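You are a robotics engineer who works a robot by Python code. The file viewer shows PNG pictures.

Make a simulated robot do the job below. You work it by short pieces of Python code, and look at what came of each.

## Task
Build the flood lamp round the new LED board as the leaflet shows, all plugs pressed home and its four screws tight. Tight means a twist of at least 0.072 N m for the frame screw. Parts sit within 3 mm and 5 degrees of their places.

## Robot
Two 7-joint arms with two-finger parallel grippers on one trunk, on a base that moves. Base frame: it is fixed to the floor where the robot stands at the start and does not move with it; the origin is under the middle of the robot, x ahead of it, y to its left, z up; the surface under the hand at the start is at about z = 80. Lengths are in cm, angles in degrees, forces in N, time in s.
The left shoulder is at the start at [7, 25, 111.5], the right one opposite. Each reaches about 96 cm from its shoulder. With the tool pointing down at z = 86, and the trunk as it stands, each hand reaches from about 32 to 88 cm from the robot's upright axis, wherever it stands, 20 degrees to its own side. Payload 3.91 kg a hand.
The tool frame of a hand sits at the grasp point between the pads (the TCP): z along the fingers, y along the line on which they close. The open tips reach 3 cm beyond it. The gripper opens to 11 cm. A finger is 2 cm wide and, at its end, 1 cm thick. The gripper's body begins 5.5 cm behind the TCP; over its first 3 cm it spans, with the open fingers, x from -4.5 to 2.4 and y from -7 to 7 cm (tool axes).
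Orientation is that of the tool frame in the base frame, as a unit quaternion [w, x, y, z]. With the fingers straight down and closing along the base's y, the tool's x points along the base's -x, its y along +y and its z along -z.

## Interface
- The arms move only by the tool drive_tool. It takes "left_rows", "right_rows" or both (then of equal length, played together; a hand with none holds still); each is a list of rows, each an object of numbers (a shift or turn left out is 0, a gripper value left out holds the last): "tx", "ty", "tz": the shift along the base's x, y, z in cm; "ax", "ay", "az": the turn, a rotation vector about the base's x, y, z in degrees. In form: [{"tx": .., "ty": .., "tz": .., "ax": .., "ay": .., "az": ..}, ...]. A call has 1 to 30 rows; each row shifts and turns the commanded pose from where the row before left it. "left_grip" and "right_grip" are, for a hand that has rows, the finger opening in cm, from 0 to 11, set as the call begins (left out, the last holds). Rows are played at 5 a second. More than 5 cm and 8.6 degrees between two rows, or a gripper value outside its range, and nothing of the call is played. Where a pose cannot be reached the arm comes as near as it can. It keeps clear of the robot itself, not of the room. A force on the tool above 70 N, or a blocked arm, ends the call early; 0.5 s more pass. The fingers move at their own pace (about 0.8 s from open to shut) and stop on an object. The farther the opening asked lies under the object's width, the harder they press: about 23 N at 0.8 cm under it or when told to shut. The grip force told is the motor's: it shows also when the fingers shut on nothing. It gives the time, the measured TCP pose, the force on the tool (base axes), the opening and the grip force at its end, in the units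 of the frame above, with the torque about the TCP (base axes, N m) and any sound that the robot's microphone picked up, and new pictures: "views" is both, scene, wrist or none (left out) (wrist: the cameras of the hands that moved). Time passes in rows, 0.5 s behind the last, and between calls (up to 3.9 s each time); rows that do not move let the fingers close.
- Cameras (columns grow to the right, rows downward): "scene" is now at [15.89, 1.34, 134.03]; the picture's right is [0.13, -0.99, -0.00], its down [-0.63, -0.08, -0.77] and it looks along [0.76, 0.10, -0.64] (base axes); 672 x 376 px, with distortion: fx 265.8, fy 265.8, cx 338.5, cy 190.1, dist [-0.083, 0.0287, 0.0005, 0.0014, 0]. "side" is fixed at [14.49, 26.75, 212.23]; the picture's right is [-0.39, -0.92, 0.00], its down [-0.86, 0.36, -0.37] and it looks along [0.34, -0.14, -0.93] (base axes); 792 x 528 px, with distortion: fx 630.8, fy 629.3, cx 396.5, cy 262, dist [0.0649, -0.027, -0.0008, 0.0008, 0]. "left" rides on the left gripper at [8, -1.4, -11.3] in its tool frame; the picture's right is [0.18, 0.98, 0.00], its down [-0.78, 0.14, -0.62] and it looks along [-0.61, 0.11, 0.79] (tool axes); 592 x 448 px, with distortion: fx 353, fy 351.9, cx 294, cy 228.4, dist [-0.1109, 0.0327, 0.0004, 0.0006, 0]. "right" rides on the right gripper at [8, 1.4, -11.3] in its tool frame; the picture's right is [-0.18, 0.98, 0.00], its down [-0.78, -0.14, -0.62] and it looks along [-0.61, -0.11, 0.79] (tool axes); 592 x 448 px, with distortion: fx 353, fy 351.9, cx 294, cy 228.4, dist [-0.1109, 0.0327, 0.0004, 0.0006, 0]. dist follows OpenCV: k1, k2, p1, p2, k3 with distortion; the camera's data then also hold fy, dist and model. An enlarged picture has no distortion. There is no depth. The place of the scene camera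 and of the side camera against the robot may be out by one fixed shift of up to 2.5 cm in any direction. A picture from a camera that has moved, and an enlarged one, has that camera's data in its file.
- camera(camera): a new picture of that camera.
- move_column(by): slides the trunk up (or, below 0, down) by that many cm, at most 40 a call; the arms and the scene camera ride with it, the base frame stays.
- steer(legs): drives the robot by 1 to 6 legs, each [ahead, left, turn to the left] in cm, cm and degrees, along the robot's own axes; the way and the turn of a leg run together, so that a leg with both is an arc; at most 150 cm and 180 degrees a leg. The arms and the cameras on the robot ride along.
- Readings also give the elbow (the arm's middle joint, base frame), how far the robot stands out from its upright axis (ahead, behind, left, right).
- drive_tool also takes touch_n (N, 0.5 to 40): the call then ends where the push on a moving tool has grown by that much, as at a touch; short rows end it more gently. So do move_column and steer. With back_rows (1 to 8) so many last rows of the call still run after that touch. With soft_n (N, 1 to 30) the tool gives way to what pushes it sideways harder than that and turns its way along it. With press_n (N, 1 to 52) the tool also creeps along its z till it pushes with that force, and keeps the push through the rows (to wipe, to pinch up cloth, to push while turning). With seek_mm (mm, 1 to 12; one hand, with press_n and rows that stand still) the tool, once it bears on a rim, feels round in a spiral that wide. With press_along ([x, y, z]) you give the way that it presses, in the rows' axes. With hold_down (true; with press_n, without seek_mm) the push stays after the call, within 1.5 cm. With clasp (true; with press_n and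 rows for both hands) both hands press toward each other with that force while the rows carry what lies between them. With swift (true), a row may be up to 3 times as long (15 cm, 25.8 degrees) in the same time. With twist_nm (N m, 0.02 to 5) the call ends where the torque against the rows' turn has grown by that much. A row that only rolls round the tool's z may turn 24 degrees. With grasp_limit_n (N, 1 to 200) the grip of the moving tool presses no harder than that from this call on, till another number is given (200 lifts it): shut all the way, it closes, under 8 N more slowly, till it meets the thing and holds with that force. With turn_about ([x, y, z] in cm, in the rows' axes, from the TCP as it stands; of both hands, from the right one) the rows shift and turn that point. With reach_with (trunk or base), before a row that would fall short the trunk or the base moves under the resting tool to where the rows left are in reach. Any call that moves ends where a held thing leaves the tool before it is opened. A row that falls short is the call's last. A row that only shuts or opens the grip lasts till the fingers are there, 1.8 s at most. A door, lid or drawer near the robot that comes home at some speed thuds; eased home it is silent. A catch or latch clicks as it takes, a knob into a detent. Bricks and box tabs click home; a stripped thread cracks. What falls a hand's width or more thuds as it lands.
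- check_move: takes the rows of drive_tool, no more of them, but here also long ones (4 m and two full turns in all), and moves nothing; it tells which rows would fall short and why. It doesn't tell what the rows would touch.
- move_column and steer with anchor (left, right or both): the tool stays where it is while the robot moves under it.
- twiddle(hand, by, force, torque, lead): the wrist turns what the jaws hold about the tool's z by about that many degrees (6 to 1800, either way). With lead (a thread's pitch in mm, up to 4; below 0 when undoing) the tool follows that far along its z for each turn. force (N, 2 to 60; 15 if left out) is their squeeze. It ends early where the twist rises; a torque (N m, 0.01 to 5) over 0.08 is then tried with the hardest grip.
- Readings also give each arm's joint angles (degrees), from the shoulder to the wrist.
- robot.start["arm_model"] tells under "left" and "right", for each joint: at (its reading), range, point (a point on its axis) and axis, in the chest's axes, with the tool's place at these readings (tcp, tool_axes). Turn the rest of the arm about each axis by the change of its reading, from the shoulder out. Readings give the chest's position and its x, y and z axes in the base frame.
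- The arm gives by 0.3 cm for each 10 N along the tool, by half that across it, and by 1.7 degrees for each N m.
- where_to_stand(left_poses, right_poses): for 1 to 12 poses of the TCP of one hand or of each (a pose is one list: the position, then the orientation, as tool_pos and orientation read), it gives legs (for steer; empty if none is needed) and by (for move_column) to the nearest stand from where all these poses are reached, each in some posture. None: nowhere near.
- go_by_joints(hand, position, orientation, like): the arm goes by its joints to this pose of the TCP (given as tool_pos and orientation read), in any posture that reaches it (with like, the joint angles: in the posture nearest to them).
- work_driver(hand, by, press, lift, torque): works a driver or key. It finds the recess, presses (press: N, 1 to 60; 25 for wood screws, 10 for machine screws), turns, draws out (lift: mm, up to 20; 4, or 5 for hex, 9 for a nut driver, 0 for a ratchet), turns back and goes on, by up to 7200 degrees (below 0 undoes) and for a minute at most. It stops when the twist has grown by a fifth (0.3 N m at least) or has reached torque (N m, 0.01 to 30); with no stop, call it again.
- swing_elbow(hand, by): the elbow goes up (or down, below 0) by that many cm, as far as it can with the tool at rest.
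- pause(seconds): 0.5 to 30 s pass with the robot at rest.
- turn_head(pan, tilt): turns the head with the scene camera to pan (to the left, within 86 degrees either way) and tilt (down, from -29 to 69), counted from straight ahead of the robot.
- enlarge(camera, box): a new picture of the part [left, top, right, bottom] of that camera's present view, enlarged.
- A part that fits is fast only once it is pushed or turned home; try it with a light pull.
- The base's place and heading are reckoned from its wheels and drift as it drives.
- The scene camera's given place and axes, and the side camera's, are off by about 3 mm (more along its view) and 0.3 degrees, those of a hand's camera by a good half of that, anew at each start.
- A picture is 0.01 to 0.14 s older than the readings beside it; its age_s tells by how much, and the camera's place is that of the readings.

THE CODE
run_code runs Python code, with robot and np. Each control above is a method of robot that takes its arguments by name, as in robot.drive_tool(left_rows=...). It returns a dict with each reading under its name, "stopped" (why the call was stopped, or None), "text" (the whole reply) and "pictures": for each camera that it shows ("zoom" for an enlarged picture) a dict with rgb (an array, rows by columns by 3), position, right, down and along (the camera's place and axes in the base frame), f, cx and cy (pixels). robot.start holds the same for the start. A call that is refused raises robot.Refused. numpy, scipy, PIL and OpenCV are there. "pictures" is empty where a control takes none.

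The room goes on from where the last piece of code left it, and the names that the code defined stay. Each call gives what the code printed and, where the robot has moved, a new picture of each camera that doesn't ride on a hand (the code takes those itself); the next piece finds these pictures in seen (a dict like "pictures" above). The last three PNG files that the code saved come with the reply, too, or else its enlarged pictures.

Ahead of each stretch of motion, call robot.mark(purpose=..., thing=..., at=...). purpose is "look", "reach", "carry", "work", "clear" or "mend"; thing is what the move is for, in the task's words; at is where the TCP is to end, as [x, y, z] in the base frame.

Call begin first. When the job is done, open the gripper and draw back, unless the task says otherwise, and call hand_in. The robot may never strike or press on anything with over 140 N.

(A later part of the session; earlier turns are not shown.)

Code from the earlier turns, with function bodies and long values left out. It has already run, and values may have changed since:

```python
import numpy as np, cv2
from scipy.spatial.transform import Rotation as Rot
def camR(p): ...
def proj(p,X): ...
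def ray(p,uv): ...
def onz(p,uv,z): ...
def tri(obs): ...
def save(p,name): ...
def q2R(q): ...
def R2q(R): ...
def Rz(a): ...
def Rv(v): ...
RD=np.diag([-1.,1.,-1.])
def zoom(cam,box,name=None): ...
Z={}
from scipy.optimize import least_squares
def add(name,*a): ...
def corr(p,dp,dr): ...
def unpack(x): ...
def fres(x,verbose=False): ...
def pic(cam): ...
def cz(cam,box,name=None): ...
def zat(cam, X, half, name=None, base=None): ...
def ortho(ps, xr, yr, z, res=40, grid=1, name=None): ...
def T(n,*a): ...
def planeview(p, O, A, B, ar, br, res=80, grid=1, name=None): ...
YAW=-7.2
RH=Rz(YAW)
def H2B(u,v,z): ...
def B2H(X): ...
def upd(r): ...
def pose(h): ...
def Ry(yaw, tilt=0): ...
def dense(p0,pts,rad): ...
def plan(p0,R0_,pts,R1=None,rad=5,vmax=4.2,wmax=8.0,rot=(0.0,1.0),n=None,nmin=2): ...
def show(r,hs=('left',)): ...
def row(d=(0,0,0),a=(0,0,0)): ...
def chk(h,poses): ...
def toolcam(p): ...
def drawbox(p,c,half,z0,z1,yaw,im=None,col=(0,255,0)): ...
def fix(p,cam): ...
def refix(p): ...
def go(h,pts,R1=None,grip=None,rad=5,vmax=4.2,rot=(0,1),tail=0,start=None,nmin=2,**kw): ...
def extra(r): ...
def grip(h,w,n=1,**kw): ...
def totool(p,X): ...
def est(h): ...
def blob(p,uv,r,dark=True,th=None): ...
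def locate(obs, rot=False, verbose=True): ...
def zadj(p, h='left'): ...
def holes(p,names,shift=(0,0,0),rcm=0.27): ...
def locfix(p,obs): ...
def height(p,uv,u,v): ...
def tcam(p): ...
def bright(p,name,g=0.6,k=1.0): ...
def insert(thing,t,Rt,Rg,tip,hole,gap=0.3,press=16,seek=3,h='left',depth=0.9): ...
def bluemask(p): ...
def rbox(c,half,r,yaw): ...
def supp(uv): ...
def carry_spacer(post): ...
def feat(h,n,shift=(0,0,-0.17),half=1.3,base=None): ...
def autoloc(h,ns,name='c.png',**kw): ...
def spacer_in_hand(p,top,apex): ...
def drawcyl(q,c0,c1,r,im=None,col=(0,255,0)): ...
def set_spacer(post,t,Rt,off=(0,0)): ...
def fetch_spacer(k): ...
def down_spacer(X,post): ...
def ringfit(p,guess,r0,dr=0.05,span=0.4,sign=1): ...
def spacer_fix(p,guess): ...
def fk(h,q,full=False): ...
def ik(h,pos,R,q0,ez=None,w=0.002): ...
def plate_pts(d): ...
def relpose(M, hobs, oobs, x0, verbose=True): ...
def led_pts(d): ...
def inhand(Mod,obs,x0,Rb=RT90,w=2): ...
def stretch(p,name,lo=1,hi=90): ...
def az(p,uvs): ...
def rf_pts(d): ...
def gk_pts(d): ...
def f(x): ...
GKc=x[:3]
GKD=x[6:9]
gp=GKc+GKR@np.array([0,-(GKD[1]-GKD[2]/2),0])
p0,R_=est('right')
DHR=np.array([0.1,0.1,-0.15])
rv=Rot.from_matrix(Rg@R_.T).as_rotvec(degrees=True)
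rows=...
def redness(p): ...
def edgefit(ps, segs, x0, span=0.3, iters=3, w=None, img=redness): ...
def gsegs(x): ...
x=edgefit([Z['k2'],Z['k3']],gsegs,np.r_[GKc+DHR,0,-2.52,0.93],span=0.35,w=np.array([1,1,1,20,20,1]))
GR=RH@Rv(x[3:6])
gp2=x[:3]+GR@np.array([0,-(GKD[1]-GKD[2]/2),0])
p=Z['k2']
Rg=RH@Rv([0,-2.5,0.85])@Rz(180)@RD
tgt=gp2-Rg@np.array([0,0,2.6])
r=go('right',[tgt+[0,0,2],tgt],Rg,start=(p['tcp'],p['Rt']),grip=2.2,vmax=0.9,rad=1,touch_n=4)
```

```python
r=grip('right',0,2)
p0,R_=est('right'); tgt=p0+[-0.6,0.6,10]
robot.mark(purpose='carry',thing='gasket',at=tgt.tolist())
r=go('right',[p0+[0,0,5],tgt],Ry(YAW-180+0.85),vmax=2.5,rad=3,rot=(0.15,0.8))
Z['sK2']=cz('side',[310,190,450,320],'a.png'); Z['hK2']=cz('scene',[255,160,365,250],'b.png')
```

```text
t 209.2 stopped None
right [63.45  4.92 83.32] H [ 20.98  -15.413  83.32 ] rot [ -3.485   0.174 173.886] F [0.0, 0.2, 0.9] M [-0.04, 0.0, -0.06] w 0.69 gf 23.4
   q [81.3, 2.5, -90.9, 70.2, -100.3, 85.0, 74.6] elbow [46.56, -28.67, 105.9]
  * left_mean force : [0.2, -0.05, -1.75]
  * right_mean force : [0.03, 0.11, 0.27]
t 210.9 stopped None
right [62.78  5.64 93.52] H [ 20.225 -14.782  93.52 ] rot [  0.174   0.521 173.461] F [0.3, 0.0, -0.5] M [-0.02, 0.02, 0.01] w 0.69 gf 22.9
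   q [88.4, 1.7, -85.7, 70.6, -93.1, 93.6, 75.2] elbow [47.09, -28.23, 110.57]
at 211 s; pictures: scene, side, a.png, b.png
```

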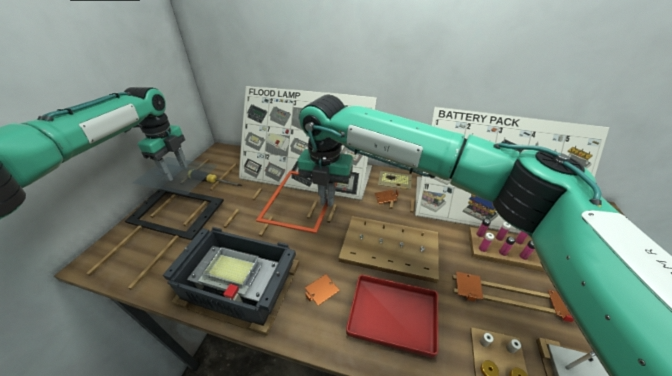

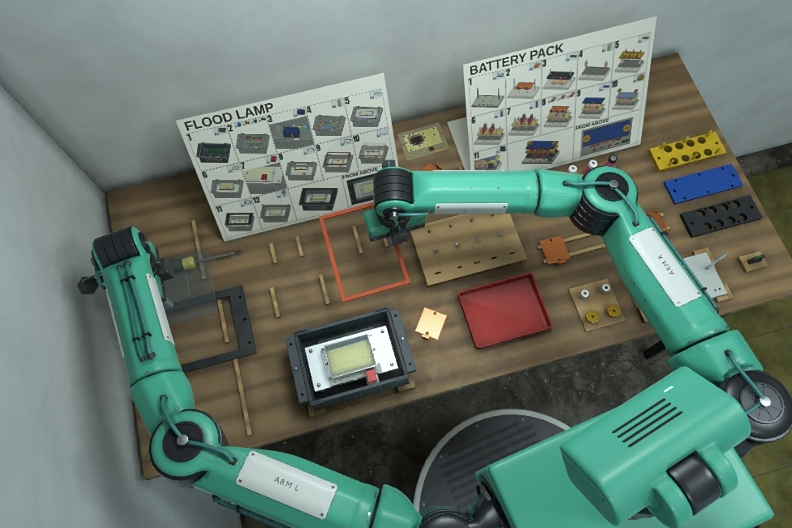

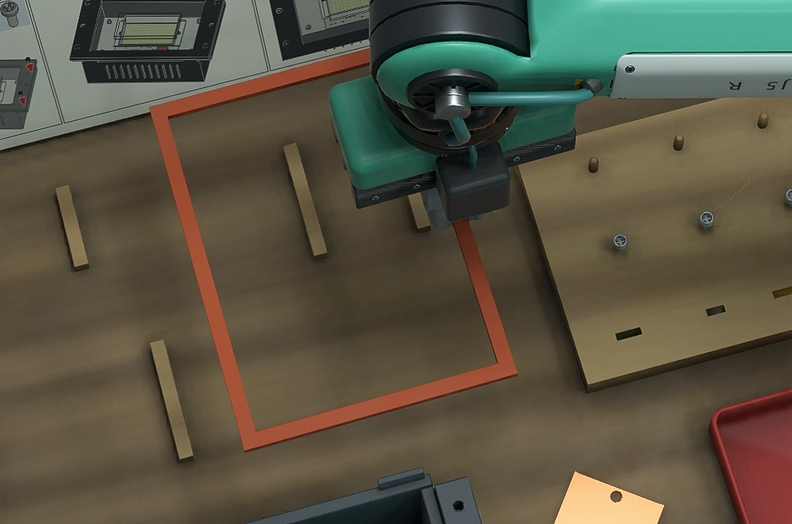

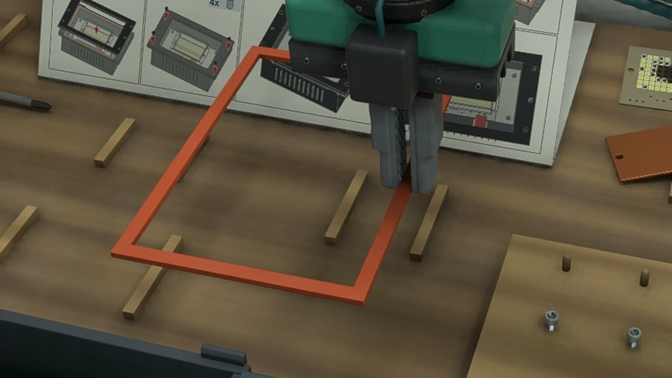

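```python
GM=gk_pts(GKD)
ob=[('sK2','FL',(149,108)),('sK2','NL',(245,450)),('sK2','NR',(517,374)),('sK2','iFL',(168,118)),('sK2','iNL',(256,432)),('sK2','iNR',(497,363)),('hK2','FL',(253,45)),('hK2','NL',(110,251)),('hK2','NR',(364,300)),('hK2','iNR',(354,287)),('hK2','iNL',(131,246))]
def f(x): return np.r_[np.concatenate([proj(corr(Z[k],x[6:9]*(k[0]=='h'),np.zeros(3)),x[:3]+RH@Rv(x[3:6])@np.array(GM[n]))-uv for k,n,uv in ob]),x[6:9]/0.1]
s=least_squares(f,np.r_[63.6,12.3,91,0,0,0.8,0,0,0]); x=s.x; print(x,np.round(s.fun,1))
p0,R_=est('right'); GinT=(R_.T@(x[:3]-p0),R_.T@RH@Rv(x[3:6])); print('in tool',GinT[0])
Rend=RH@Rz(90)@GinT[1].T; print(Rot.from_matrix(Rend@Ry(YAW-90).T).as_rotvec(degrees=True))
if abs(x[3])<4 and abs(x[4])<4:
    tgt=H2B(0,0,90.3)-Rend@GinT[0]; print(B2H(tgt))
    robot.mark(purpose='carry',thing='gasket',at=tgt.tolist())
    r=go('right',[(p0+tgt)/2+[0,0,1.6],tgt],Rend,rad=8,vmax=2.5,rot=(0,1))
    Z['sH22']=cz('side',[276,292,428,415],'a.png'); Z['hH22']=cz('scene',[150,205,310,325],'b.png')
```

```text
[63.415 12.275 91.136 -0.365  0.046  0.624  0.003  0.1   -0.019] [ 0.5  0.6 -0.5  0.5  0.2 -0.9 -0.3 -0.3 -0.2 -0.3  0.7  0.2 -0.5 -0.1  1.   1.1 -0.8  0.8 -0.5 -0.2  0.3 -1.6  0.   1.  -0.2]
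in tool [-0.102 -6.624  2.353]
[0.008 0.027 0.069]
[ 6.625  0.11  92.65 ]
t 214.2 stopped None
right [51.31 21.96 92.59] H [ 6.8   -0.029 92.59 ] rot [ -0.13    0.389 -97.294] F [-0.5, -0.7, 0.0] M [-0.03, 0.0, 0.04] w 0.69 gf 22.7
   q [86.9, -17.9, -86.6, 65.2, -94.3, 92.5, 0.3] elbow [44.38, -14.81, 110.32]
at 214 s; pictures: scene, side, a.png, b.png
```

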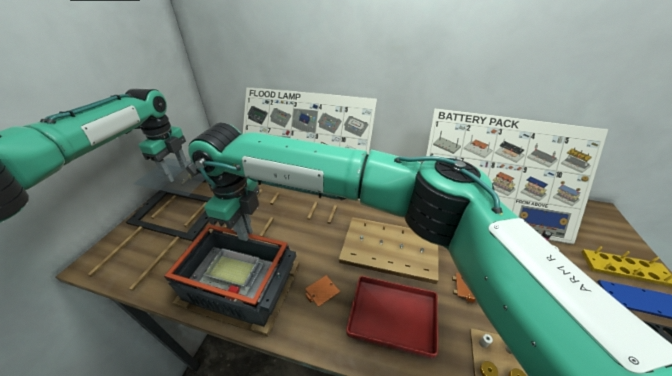

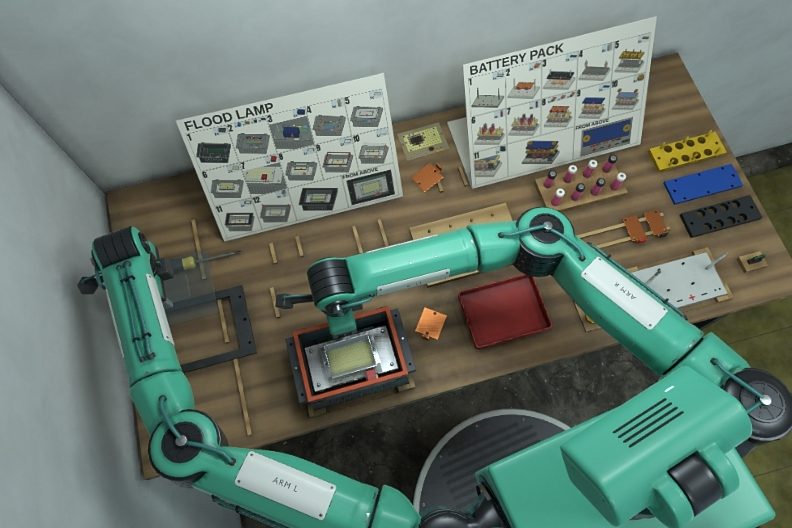

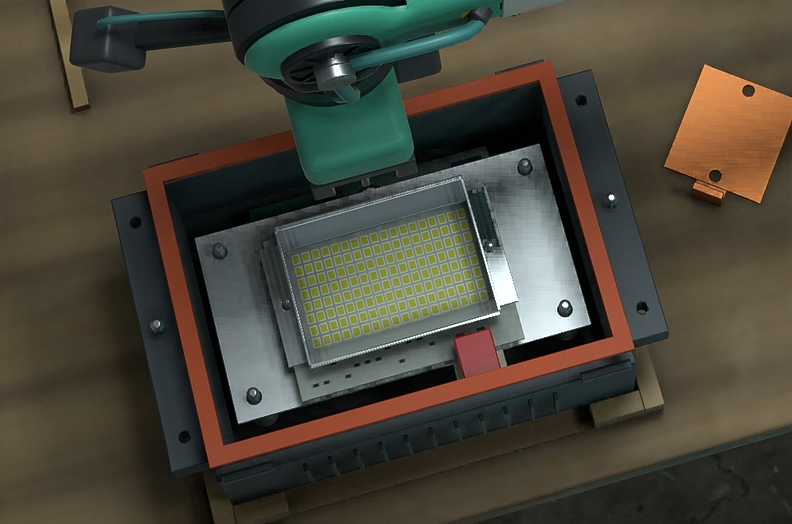

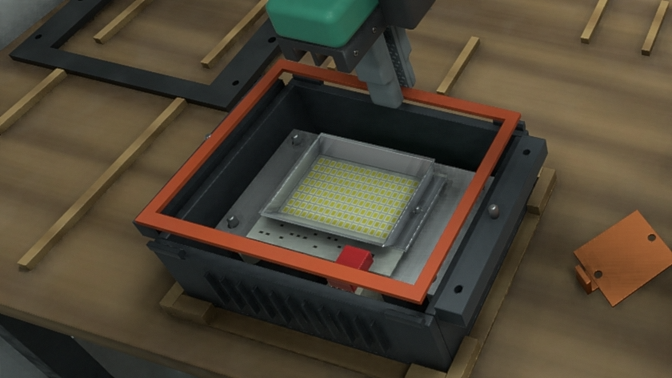

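```python
GM2={'FL':(GKD[1],GKD[0],0),'FR':(GKD[1],-GKD[0],0),'NL':(-GKD[1],GKD[0],0),'NR':(-GKD[1],-GKD[0],0)}
w_=GKD[2]
for k in list(GM2): GM2['i'+k]=(np.sign(GM2[k][0])*(GKD[1]-w_),np.sign(GM2[k][1])*(GKD[0]-w_),0)
hobs=[('sH22',n,blob(Z['sH22'],uv,9)[0]) for n,uv in(('hFL',(135,222)),('hNL',(184,437)),('hFR',(581.5,100)),('hNR',(642.5,307.5)))]+[('sH22','dL',(155,324)),('sH22','dR',(611,197)),('sH22','pNL',(252.5,393)),('sH22','pNR',(565,305)),
('hH22','hFR',(525.5,152)),('hH22','hNR',(458,289)),('hH22','dR',(493,207)),('hH22','pFL',(295,135.5)),('hH22','pNL',(230,218))]
print(hobs[:4])
oobs=[('sH22','FL',(143,168)),('sH22','FR',(551,61)),('sH22','NR',(633,348.5)),('sH22','NL',(210,468.5)),('sH22','iFL',(164,182)),('sH22','iFR',(539,81)),('sH22','iNR',(612,337)),('sH22','iNL',(224,445)),
('hH22','NL',(134,219)),('hH22','NR',(421,301)),('hH22','FR',(521,113)),('hH22','FL',(281,59)),('hH22','iNL',(157,212)),('hH22','iNR',(413,284))]
x=relpose(GM2,hobs,oobs,[0,0,90.3,0,0,0])
```

```text
[('sH22', 'hFL', array([135.349, 222.123])), ('sH22', 'hNL', array([184.316, 436.479])), ('sH22', 'hFR', array([580.753, 100.075])), ('sH22', 'hNR', array([641.867, 306.544]))]
res [-0.3  0.5 -0.3  0.6 -0.   0.2 -0.   1.   0.8  0.4  0.4  0.4 -0.4 -0.6 -0.3 -0.7  0.9 -0.4  0.4 -0.2  0.1  0.3 -0.2 -0.4  0.8 -1.1  0.5  1.7 -0.3
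 -0.1  0.7  0.1  0.2 -1.7 -0.3 -0.9 -0.  -0.4  0.2 -0.3 -0.4 -0.2  1.3  0.6 -2.3 -0.1 -0.8  0.4 -0.4  0.  -1.6 -0.1  0.4  0.8] 
pose [-0.145 -0.035 90.311  0.175  0.858 -0.26 ] sd [0.022 0.015 0.057 0.207 0.235 0.077] 
cams ['scene', 'side'] [-0.137  0.029 -0.036  0.009 -0.031 -0.011 -0.037 -0.051  0.004 -0.006  0.027  0.018]
at 214 s; pictures: none, as the robot has not moved
```

```python
def place(h,x,zend,above,thing,touch=4,soft=3,fac=(0.7,0.7,1),goal=(0,0),step=0.15,n=8):
    p0,R_=est(h); rv=RH@(-np.array(x[3:6])*fac); c=H2B(*x[:3]); c1=H2B(goal[0],goal[1],zend+above)
    tgt=c1+Rv(rv)@(p0-c)
    robot.mark(purpose='carry',thing=thing,at=(tgt-[0,0,above]).tolist())
    rows=plan(p0,R_,[tgt],rv,vmax=0.5)+[row((0,0,-step))]*n
    r=upd(robot.drive_tool(**{h+'_rows':rows},touch_n=touch,soft_n=soft)); show(r,(h,)); extra(r); print('went',est(h)[0]-p0,'expected',tgt-[0,0,above]-p0); return r
r=place('right',x,87.9,1.0,'gasket',goal=(-0.03,0),n=10)
Z['sH23']=cz('side',[276,292,428,415],'a.png'); Z['hH23']=cz('scene',[150,205,310,325],'b.png')
```

```text
t 216.9 stopped stopped in row 12 (right hand): the force on the tool changed by as much as was asked; the commanded pose now lies on the row's line, as far along as the tool got
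right [51.51 22.13 90.49] H [ 6.977  0.165 90.49 ] rot [ -0.      0.13  -96.895] F [-0.7, -0.4, 1.3] M [-0.11, 0.01, 0.02] w 0.69 gf 23.2
   q [85.5, -18.0, -88.2, 64.8, -95.5, 90.8, -0.3] elbow [44.21, -14.74, 109.16]
  * stopped in row 12 (right hand) : the force on the tool changed by as much as was asked; the commanded pose now lies on the row's line, as far along as the tool got
went [ 0.072  0.12  -2.055] expected [ 0.099  0.059 -2.338]
at 217 s; pictures: scene, side, a.png, b.png
```

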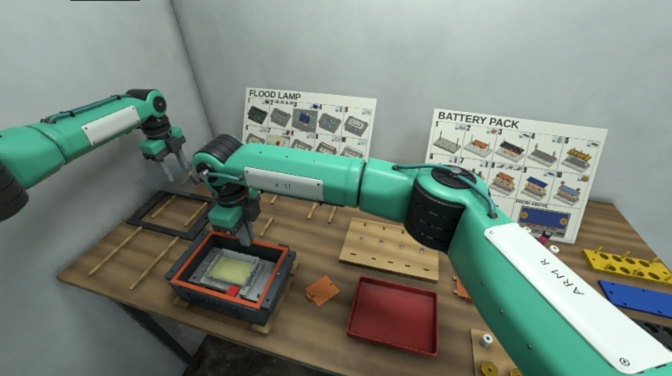

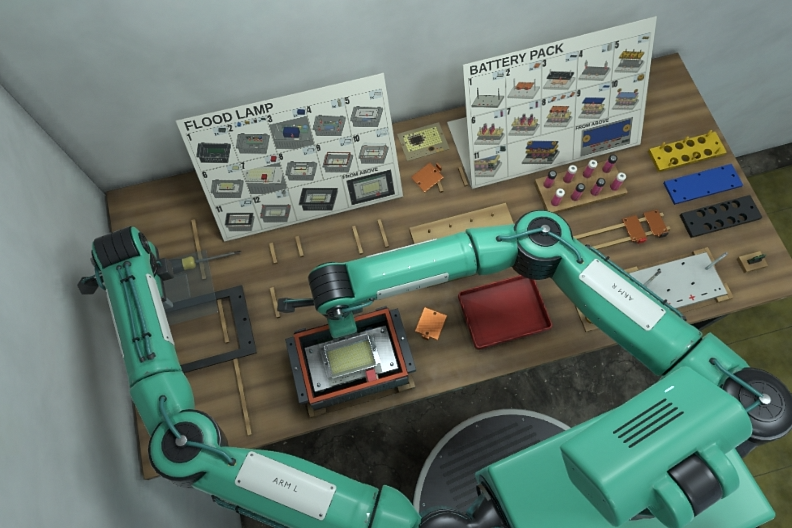

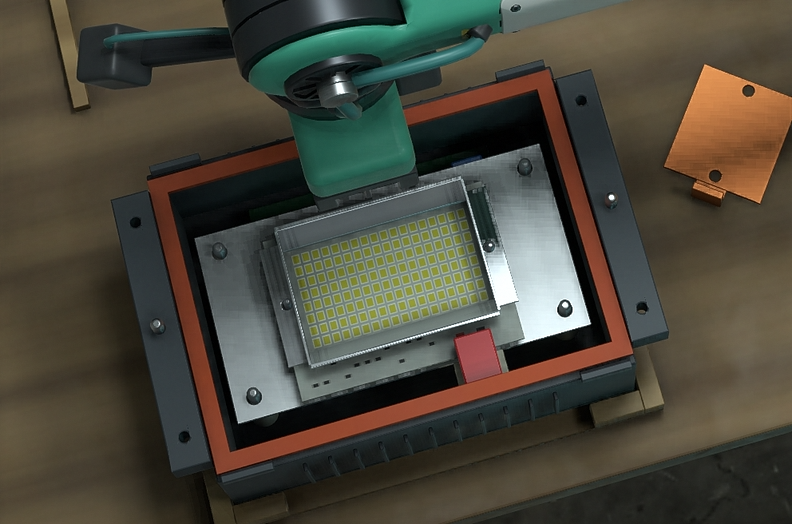

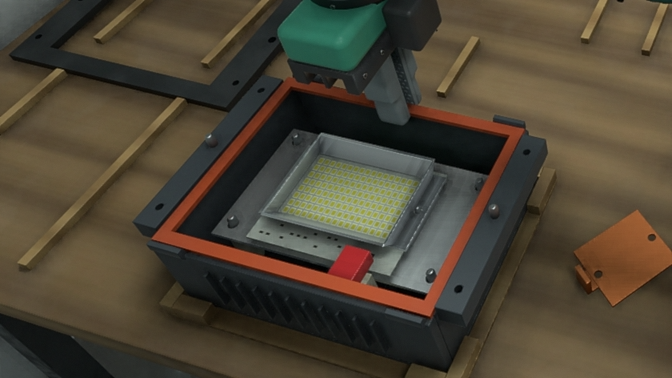

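```python
Z['sH24']=cz('side',[365,300,425,400],'a.png'); Z['hH24']=cz('scene',[240,235,300,320],'b.png')
hobs2=[('sH23',n,uv) if k=='sH22' else ('hH23',n,uv) for k,n,uv in hobs]+[('hH23','hFL',(258,92)),('hH23','hNL',(159.5,205)),('hH23','dL',(209,137))]
oobs=[('sH23','FL',(148,181)),('sH23','FR',(549,69)),('sH23','NR',(633,353)),('sH23','NL',(218,473)),('sH23','iFL',(168,194)),('sH23','iFR',(537,89)),('sH23','iNR',(612,341)),('sH23','iNL',(231,451)),
('hH23','NL',(153,237)),('hH23','NR',(431,315)),('hH23','FR',(525,129)),('hH23','iNL',(174,231)),('hH23','iNR',(423,299))]
x=relpose(GM2,hobs2,oobs,[0,0,88.2,0,0,0])
r=upd(robot.pause(seconds=0.5)) if False else None
```

```text
res [-0.5  0.6 -0.4  0.8  0.   0.   0.1  1.   0.6  0.5  0.5  0.4 -0.5 -0.4 -0.2 -0.7  0.5 -0.3  0.1 -0.4 -0.2  0.3 -0.2 -0.3  1.  -1.1  2.9 -1.5  0.2
  2.  -0.3 -0.2  0.7 -0.1 -0.6  0.2 -0.  -0.8 -0.  -0.   0.7 -2.1  0.1 -0.2 -0.3 -0.3 -0.1  0.2  0.   1.7 -1.4  0.1 -0.9  0.3 -1.7 -0.2  1.1  0.3] 
pose [ 0.023 -0.03  88.094 -0.031  0.462  0.316] sd [0.02  0.015 0.054 0.26  0.272 0.086] 
cams ['scene', 'side'] [-0.163 -0.027  0.06  -0.002 -0.023 -0.02  -0.048 -0.02  -0.079 -0.018  0.013  0.003]
at 217 s; pictures: a.png, b.png
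```

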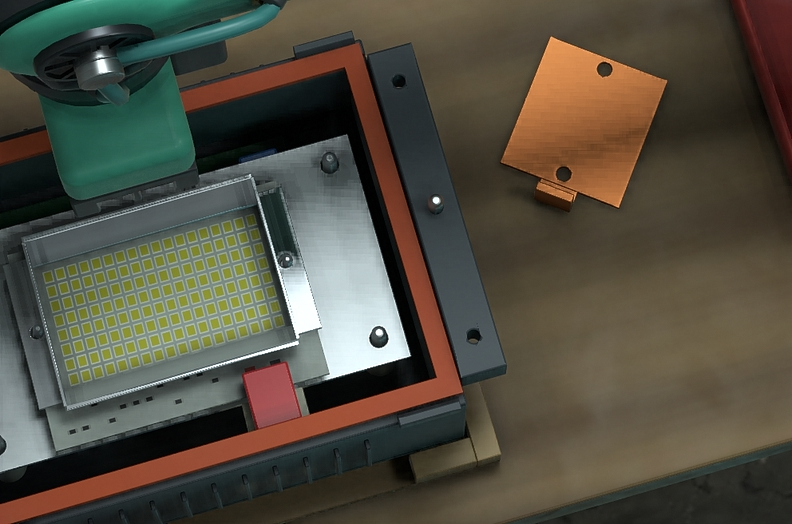

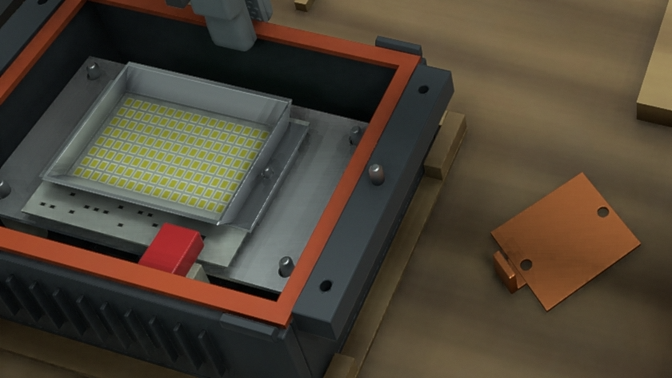

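```python
p1,R1_=est('right'); p0,R_=est('left')
tgt=H2B(0.05,-0.5+0.15,93.6)
robot.mark(purpose='carry',thing='glass',at=tgt.tolist())
rr=[row(),row(),row((0,0,0.3))]+plan(p1+[0,0,0.3],R1_,[np.r_[p1[:2],97],[50,-36,101]],Ry(-60),rad=5,rot=(0.15,1))
lr=plan(p0,R_,[[66,45,94.6],tgt+[0,0,0.8],tgt],Ry(YAW-90),rad=[6,0.7],vmax=3.2); print(len(rr),len(lr))
n=max(len(rr),len(lr)+8); lr=[row()]*(n-len(lr))+lr; rr=rr+[row()]*(n-len(rr))
r=upd(robot.drive_tool(left_rows=lr,right_rows=rr,right_grip=1.7)); show(r,('left','right')); extra(r)
Z['sH25']=cz('side',[276,292,428,415],'a.png'); Z['hH25']=cz('scene',[150,205,310,325],'b.png'); Z['gl5']=pic('left'); save(Z['gl5'],'c.png')
```

```text
21 16
t 223.1 stopped None
left [44.69 22.37 93.71] H [ 0.181 -0.452 93.71 ] rot [  0.129  -0.    -96.971] F [0.6, 1.1, -1.4] M [-0.01, 0.01, -0.04] w 5.36 gf 22.8
   q [100.9, 61.7, -100.8, 128.3, 93.0, -85.8, -31.0] elbow [27.12, 55.35, 115.44]
right [ 49.94 -36.04 100.73] H [ 12.711 -57.743 100.73 ] rot [  0.12    0.12  -60.158] F [0.5, -0.7, -0.4] M [-0.01, -0.02, -0.01] w 1.69 gf 0.1
   q [88.2, 63.6, -75.1, 116.6, -84.6, 102.0, -66.3] elbow [26.51, -63.88, 111.86]
at 223 s; pictures: scene, side, a.png, b.png, c.png
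```

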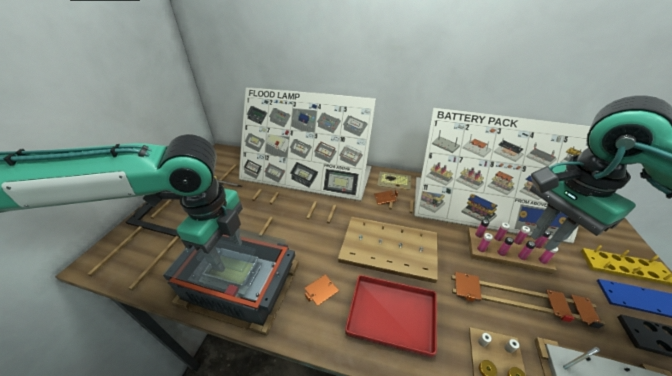

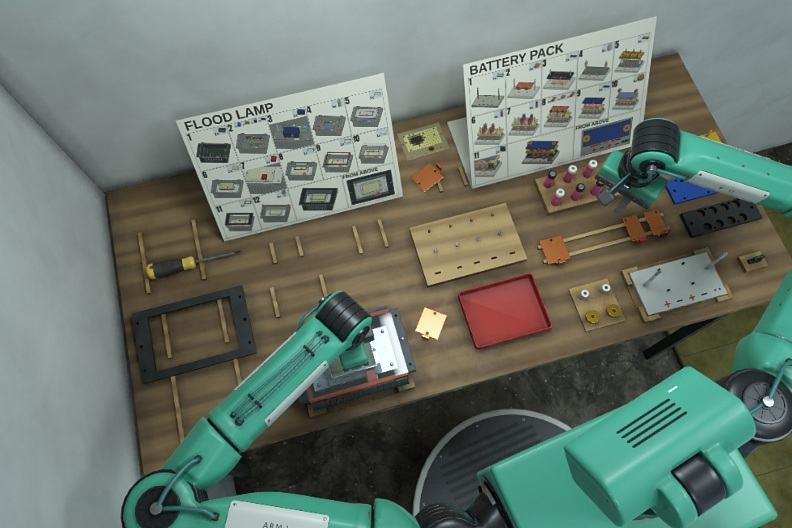

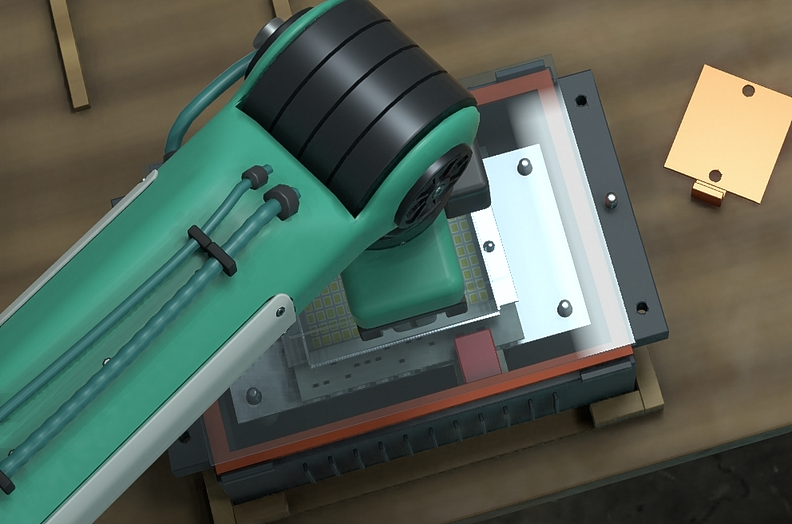

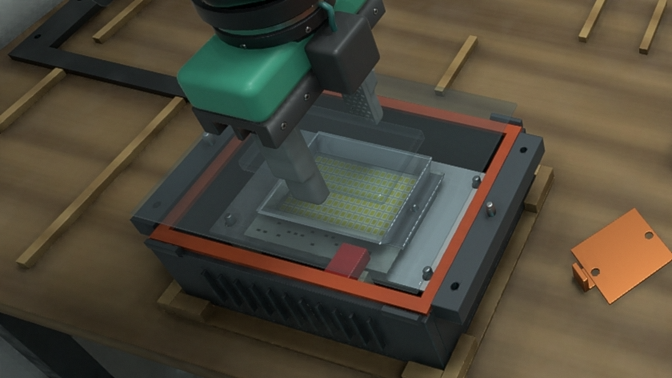

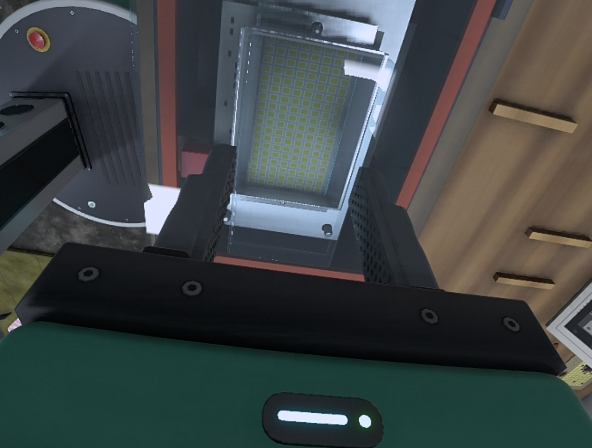

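```python
Z['sH26']=cz('side',[355,300,425,400]); stretch(Z['sH26'],'a.png',2,85)
Z['sH27']=cz('side',[290,362,372,416]); stretch(Z['sH27'],'b.png',2,97)
Z['hH26']=cz('scene',[160,225,300,315]); stretch(Z['hH26'],'c.png',2,92)
```

```text
at 223 s; pictures: a.png, b.png, c.png
```

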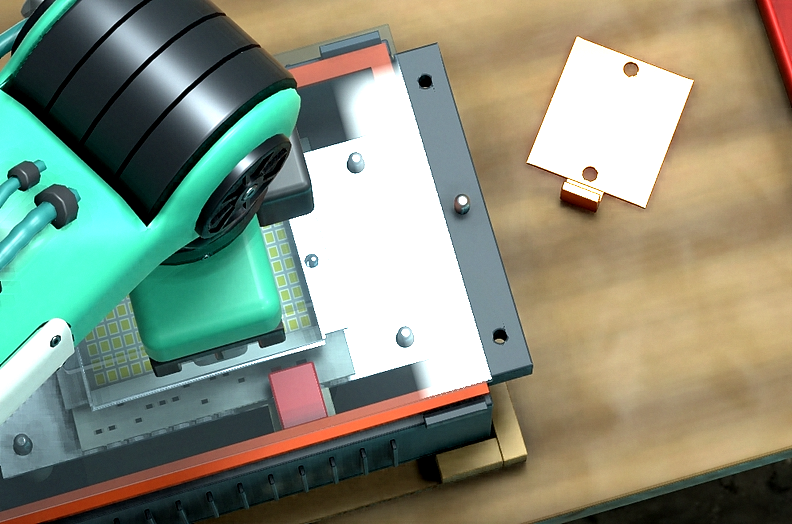

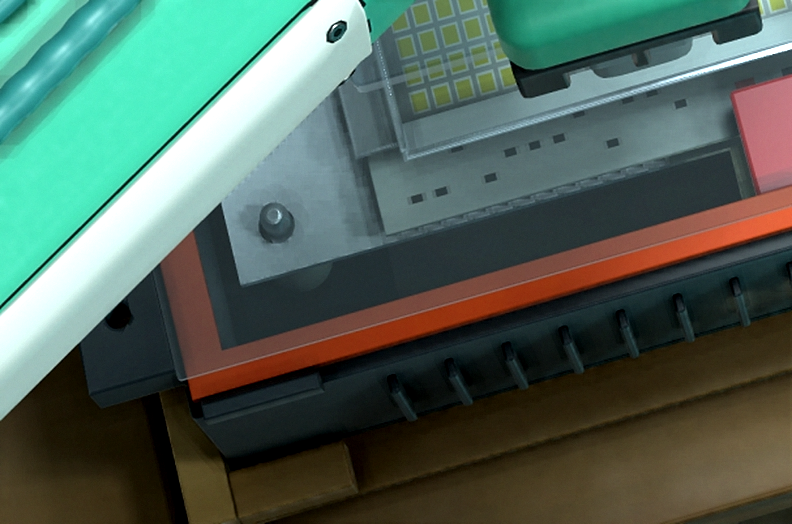

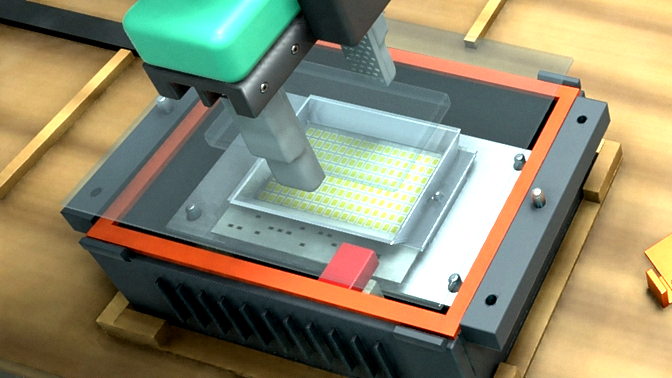

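```python
hobs=[('sH26','hFR',blob(Z['sH26'],(425,81),11)[0]),('sH26','hNR',blob(Z['sH26'],(500,336),11)[0]),('sH26','dR',(461.5,201)),('sH26','pNR',(405,332.5)),('sH26','pFR',(356,157)),('sH27','pNL',(275,214)),
('hH26','hFR',(581.5,119.5)),('hH26','hNR',(491,300)),('hH26','hNL',(96,192)),('hH26','dR',(537,192)),('hH26','pNL',(191,208)),('hH26','pNR',(453.5,277))]
oobs=[('sH26','FR',(387,24)),('sH26','NR',(491,378)),('sH27','NL',(179,379)),('hH26','FR',(573,58)),('hH26','NL',(63,203))]
for a_,b_ in((7.10,9.81),(7.13,9.85)):
    GLM={'FR':(a_,-b_,0),'NR':(-a_,-b_,0),'NL':(-a_,b_,0)}
    x=relpose(GLM,hobs,oobs,[0,0,90.7,0,0,0])
Z['gl6']=cz('left',[200,0,430,280]); stretch(Z['gl6'],'a.png',2,95)
```

```text
res [-0.1 -0.   0.3  0.9  1.  -0.9  0.3 -1.2 -0.2  0.8 -0.8  0.8  0.2 -0.3 -0.2  0.   0.5  0.3  0.2  0.6 -0.  -2.5  0.3 -0.4  0.   0.1 -0.1  0.   0.2
 -0.7 -0.4  0.  -0.6  1. ] 
pose [-0.078 -0.066 90.878 -1.39   1.397 -0.089] sd [0.021 0.015 0.052 0.551 0.563 0.109] 
cams ['scene', 'side'] [-0.11   0.01  -0.001 -0.029 -0.04   0.06  -0.029 -0.066  0.187  0.029  0.047 -0.042]
res [-0.3  0.4  0.   0.8  0.8 -0.6  0.2 -1.2 -0.3  1.   0.1  0.3 -0.1 -0.4 -0.3 -0.1  0.5  0.4 -0.   0.5 -0.  -2.5  0.2 -0.6  0.1 -0.6  0.4 -0.  -0.4
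 -0.2  0.5  0.2 -0.7  1.7] 
pose [-0.042 -0.055 90.792 -1.222  1.274 -0.04 ] sd [0.02  0.014 0.056 0.57  0.581 0.108] 
cams ['scene', 'side'] [-0.124 -0.007  0.028 -0.025 -0.028  0.045 -0.068 -0.015  0.398  0.009  0.051 -0.036]
at 223 s; pictures: a.png
```

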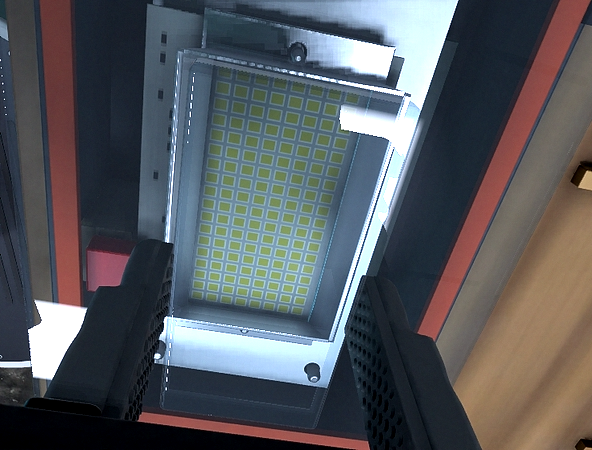

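```python
x=np.array([-0.06,-0.06,90.78,-0.2,0.2,-0.06])
r=place('left',x,88.3,0.9,'glass',goal=(-0.04,0),touch=5,n=10,fac=(1,1,1))
Z['sH28']=cz('side',[276,292,428,415]); stretch(Z['sH28'],'a.png',2,92); Z['hH28']=cz('scene',[160,225,300,315]); stretch(Z['hH28'],'b.png',2,92)
```

```text
t 226.6 stopped stopped in row 15 (left hand): the force on the tool changed by as much as was asked; the commanded pose now lies on the row's line, as far along as the tool got
left [44.66 22.56 91.14] H [ 0.128 -0.267 91.14 ] rot [  0.13   -0.    -97.132] F [1.1, 0.2, -0.8] M [0.04, 0.02, -0.08] w 5.36 gf 23.0
   q [97.9, 61.6, -102.0, 128.2, 89.6, -83.7, -31.0] elbow [27.47, 55.46, 114.15]
  * stopped in row 15 (left hand) : the force on the tool changed by as much as was asked; the commanded pose now lies on the row's line, as far along as the tool got
went [ 0.006  0.111 -2.631] expected [ 0.016  0.048 -2.481]
at 227 s; pictures: scene, side, a.png, b.png
```

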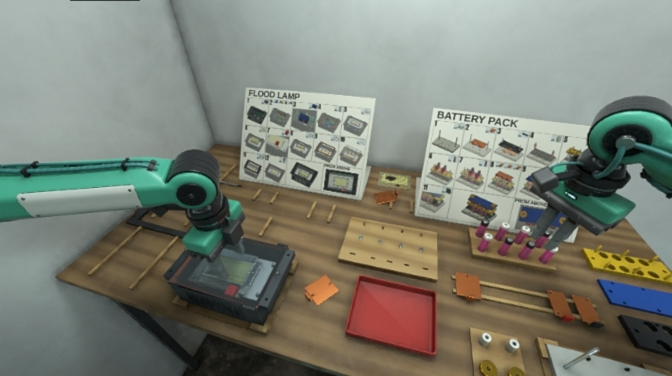

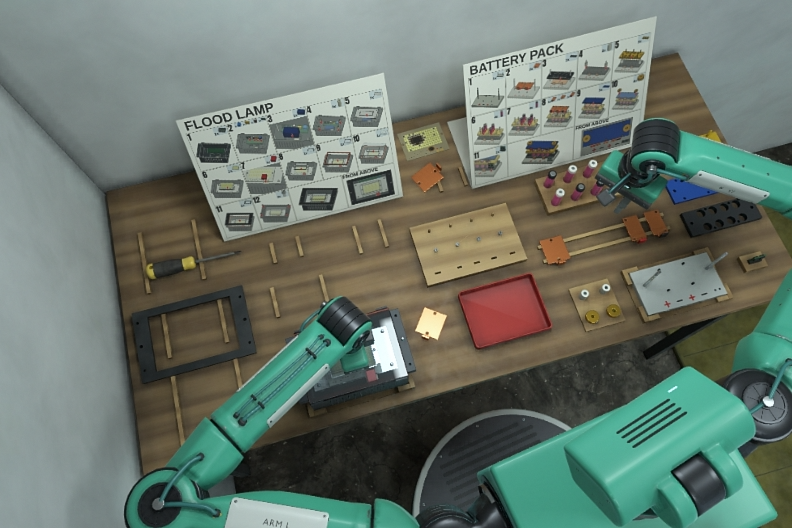

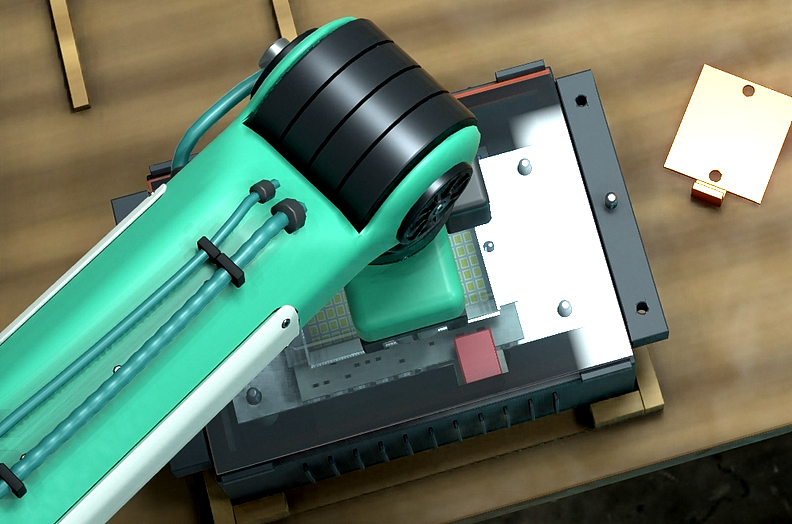

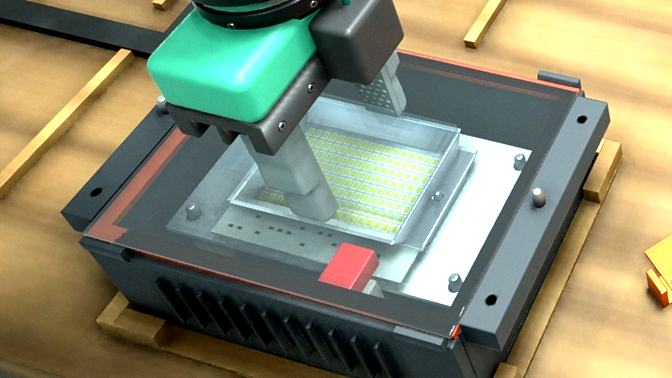

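```python
Z['sFr']=cz('side',[120,278,270,392]); stretch(Z['sFr'],'a.png',1,95)
Z['hFr']=cz('scene',[115,175,235,250]); stretch(Z['hFr'],'b.png',1,90)
stretch(Z['l4'],'c.png',1,90)
```

```text
at 227 s; pictures: a.png, b.png, c.png
```

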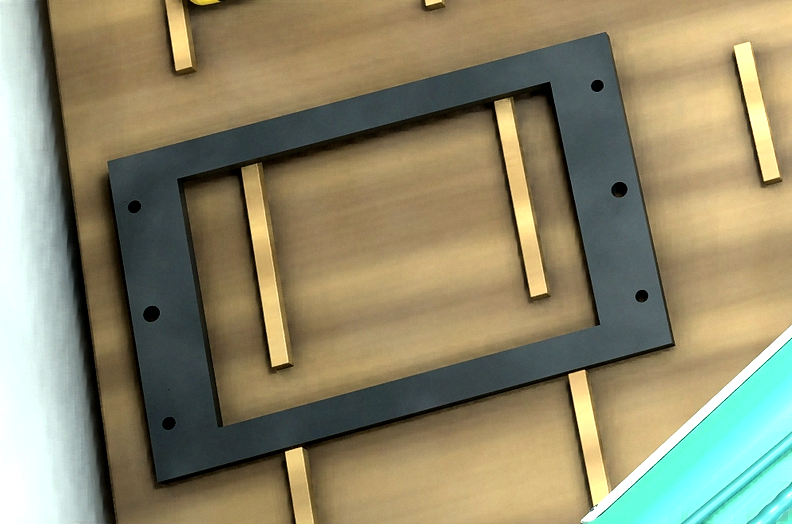

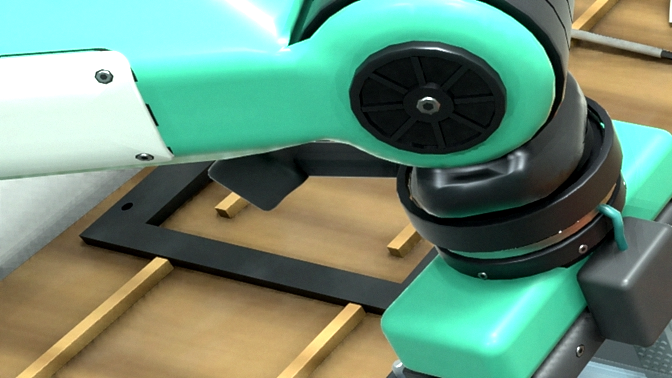

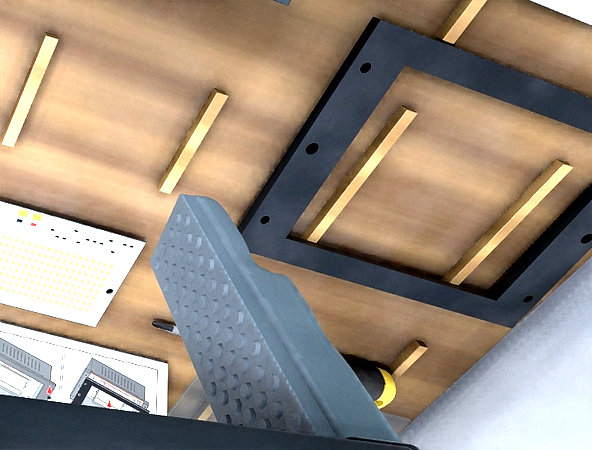

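```python
def fr_pts(d):
    A,B,a,b,th=d
    return {'hFL':(5.18,10.85,0),'hNL':(-5.18,10.85,0),'hFR':(5.18,-10.85,0),'hNR':(-5.18,-10.85,0),'dL':(0,10.87,0),'dR':(0,-10.87,0),
    'FL':(A,B,0),'NL':(-A,B,0),'FR':(A,-B,0),'NR':(-A,-B,0),'iFL':(a,b,0),'iNL':(-a,b,0),'iFR':(a,-b,0),'iNR':(-a,-b,0),'bNL':(-A,B,-th),'bNR':(-A,-B,-th)}
fo=[('sFr','hFL',(134.5,207)),('sFr','dL',(151.5,314)),('sFr','hNL',(168.5,423.5)),('sFr','hFR',(597.5,86)),('sFr','dR',(619.5,189.5)),('sFr','hNR',(642,296)),
('sFr','FL',(108,161)),('sFr','FR',(605,32)),('sFr','NR',(674,343)),('sFr','NL',(157,481)),('sFr','iFL',(178,179)),('sFr','iFR',(549,82)),('sFr','iNR',(599,324)),('sFr','iNL',(220,426)),
('l4','hNR',(365.5,68)),('l4','dR',(312,149)),('l4','hFR',(265.5,219.5)),('l4','hFL',(528,299)),('l4','iFR',(286,237)),('l4','iFL',(495,299)),('l4','iNR',(405,66)),('l4','FL',(512,328)),
('h3','hNR',(419,175)),('h3','dR',(457,127.5)),('h3','hFR',(491,84)),('h3','hFL',(287,43)),('h3','dL',(245,82)),('h3','hNL',(199,124)),('hFr','hNL',(127.5,207)),('hFr','NL',(80,234)),('hFr','bNL',(85,244))]
def f(x): return np.r_[np.concatenate([proj(corr(Z[k],x[11:14]*(k=='hFr')+x[14:17]*(k[0]=='l')+x[17:20]*(k=='h3'),np.zeros(3)),x[:3]+RH@Rv(x[3:6])@np.array(fr_pts(x[6:11])[n]))-uv for k,n,uv in fo]),x[11:20]/0.1]
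s=least_squares(f,np.r_[63.5,51.4,81.4,0,-3,0,7.6,11.75,5.8,8.8,0.6,np.zeros(9)],loss='soft_l1'); x=s.x; print(x,np.round(s.fun,1)); print(B2H(x[:3]))
FRc=x[:3]; FRR=RH@Rv(x[3:6]); FRD=x[6:11]; FM=fr_pts(FRD)
```

```text
[63.623 51.385 81.498  0.235 -3.247 -0.156  7.668 11.752  5.944  8.702  0.695  0.04   0.003  0.037  0.03  -0.055  0.028  0.023 -0.03  -0.014] [ 0.3 -0.2 -0.2 -0.2  0.7 -0.5 -0.3 -0.1  0.1  0.  -0.3 -0.2 -0.7  0.4  0.7 -0.  -1.9 -0.6  0.6  0.9  0.7  0.1 -0.   0.5 -0.1  0.1 -0.7  0.5 -0.1
 -0.3 -0.4 -0.6 -0.5 -0.1 -0.2 -0.2  0.3  0.5  0.7  1.   0.1  0.1 -0.2  0.3 -0.1 -0.2  0.  -0.2  0.1  0.3  0.2  0.1  0.  -0.3  0.1  0.3  0.  -0.5
 -1.1  1.3  1.1 -0.9  0.4  0.   0.4  0.3 -0.6  0.3  0.2 -0.3 -0.1]
[15.328 30.708 81.498]
at 227 s; pictures: none, as the robot has not moved
```

```python
p0,R_=est('left'); DH=np.array([0.03,0.15,-0.2])
gp=FRc+FRR@np.array([(FRD[0]+FRD[2])/2,0,0])+DH; Rg=FRR@Rz(-90)@RD
tgt=gp-Rg@np.array([0,0,8.0])
robot.mark(purpose='reach',thing='frame',at=tgt.tolist())
rows=[row(),row((0,0,0.3))]+plan(p0+[0,0,0.3],R_,[np.r_[p0[:2],95.3],np.r_[tgt[:2],95],tgt],Rg,rad=[2.5,5],rot=(0.2,0.95))
r=upd(robot.drive_tool(left_rows=rows,left_grip=6.4)); show(r); extra(r); print(r['stands out'])
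Z['m1']=zadj(pic('left')); bright(Z['m1'],'a.png',0.7)
Z['sH29']=cz('side',[276,292,428,415]); stretch(Z['sH29'],'b.png',2,92)
Z['hH29']=cz('scene',[160,225,300,315]); stretch(Z['hH29'],'c.png',2,92)
```

```text
t 231.0 stopped None
left [70.03 50.67 89.63] H [21.774 30.801 89.63 ] rot [  2.593  -2.463 -97.353] F [-1.0, -0.1, 0.6] M [-0.02, 0.02, -0.01] w 6.36 gf 0.1
   q [91.6, 54.5, -98.5, 60.8, 94.1, -80.8, -91.4] elbow [31.71, 52.37, 112.81]
[75.7, 29.0, 65.3, 67.7]
at 231 s; pictures: scene, side, a.png, b.png, c.png
```

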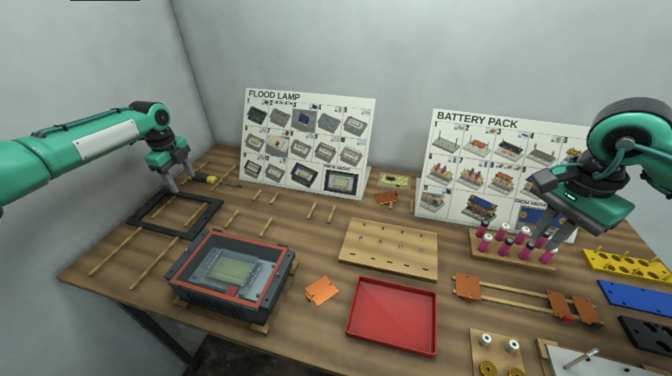

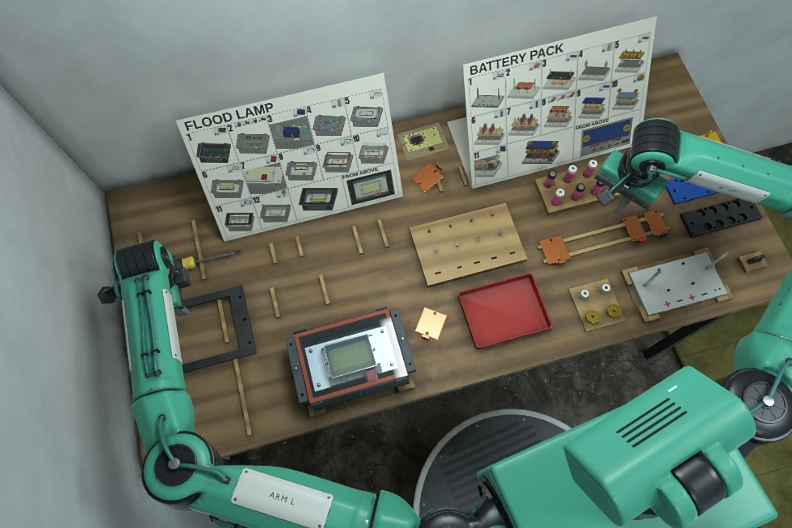

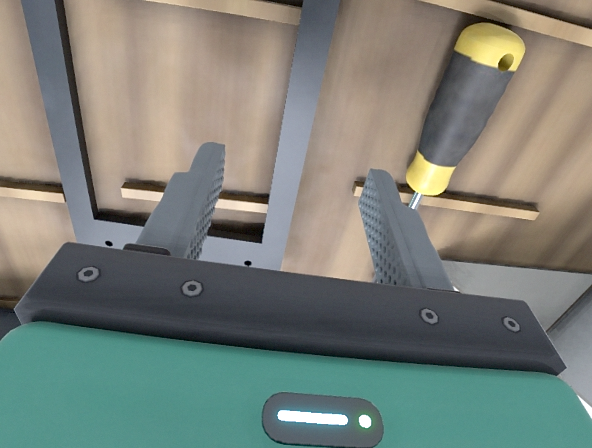

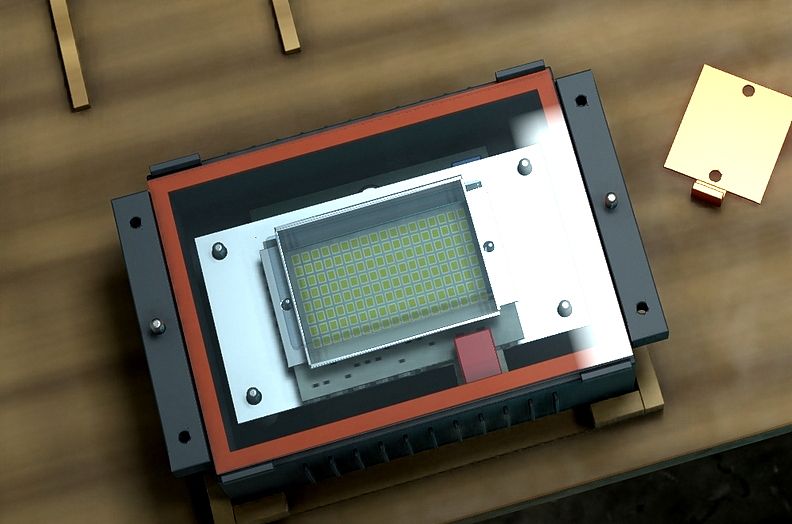

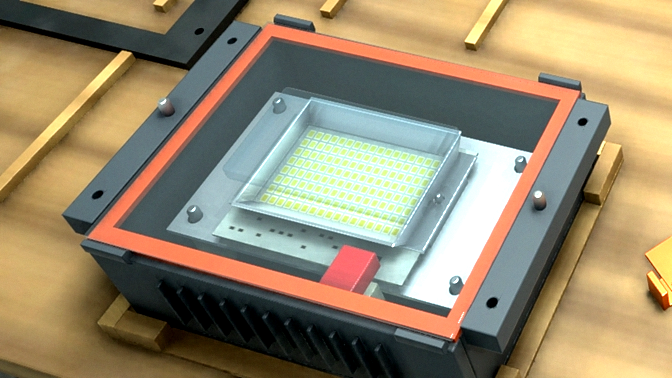

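```python
Z['m2']=zadj(cz('left',[70,180,300,290])); bright(Z['m2'],'a.png',0.7)
Z['m3']=zadj(cz('left',[250,0,380,110])); bright(Z['m3'],'b.png',0.7)
```

```text
at 231 s; pictures: a.png, b.png
```

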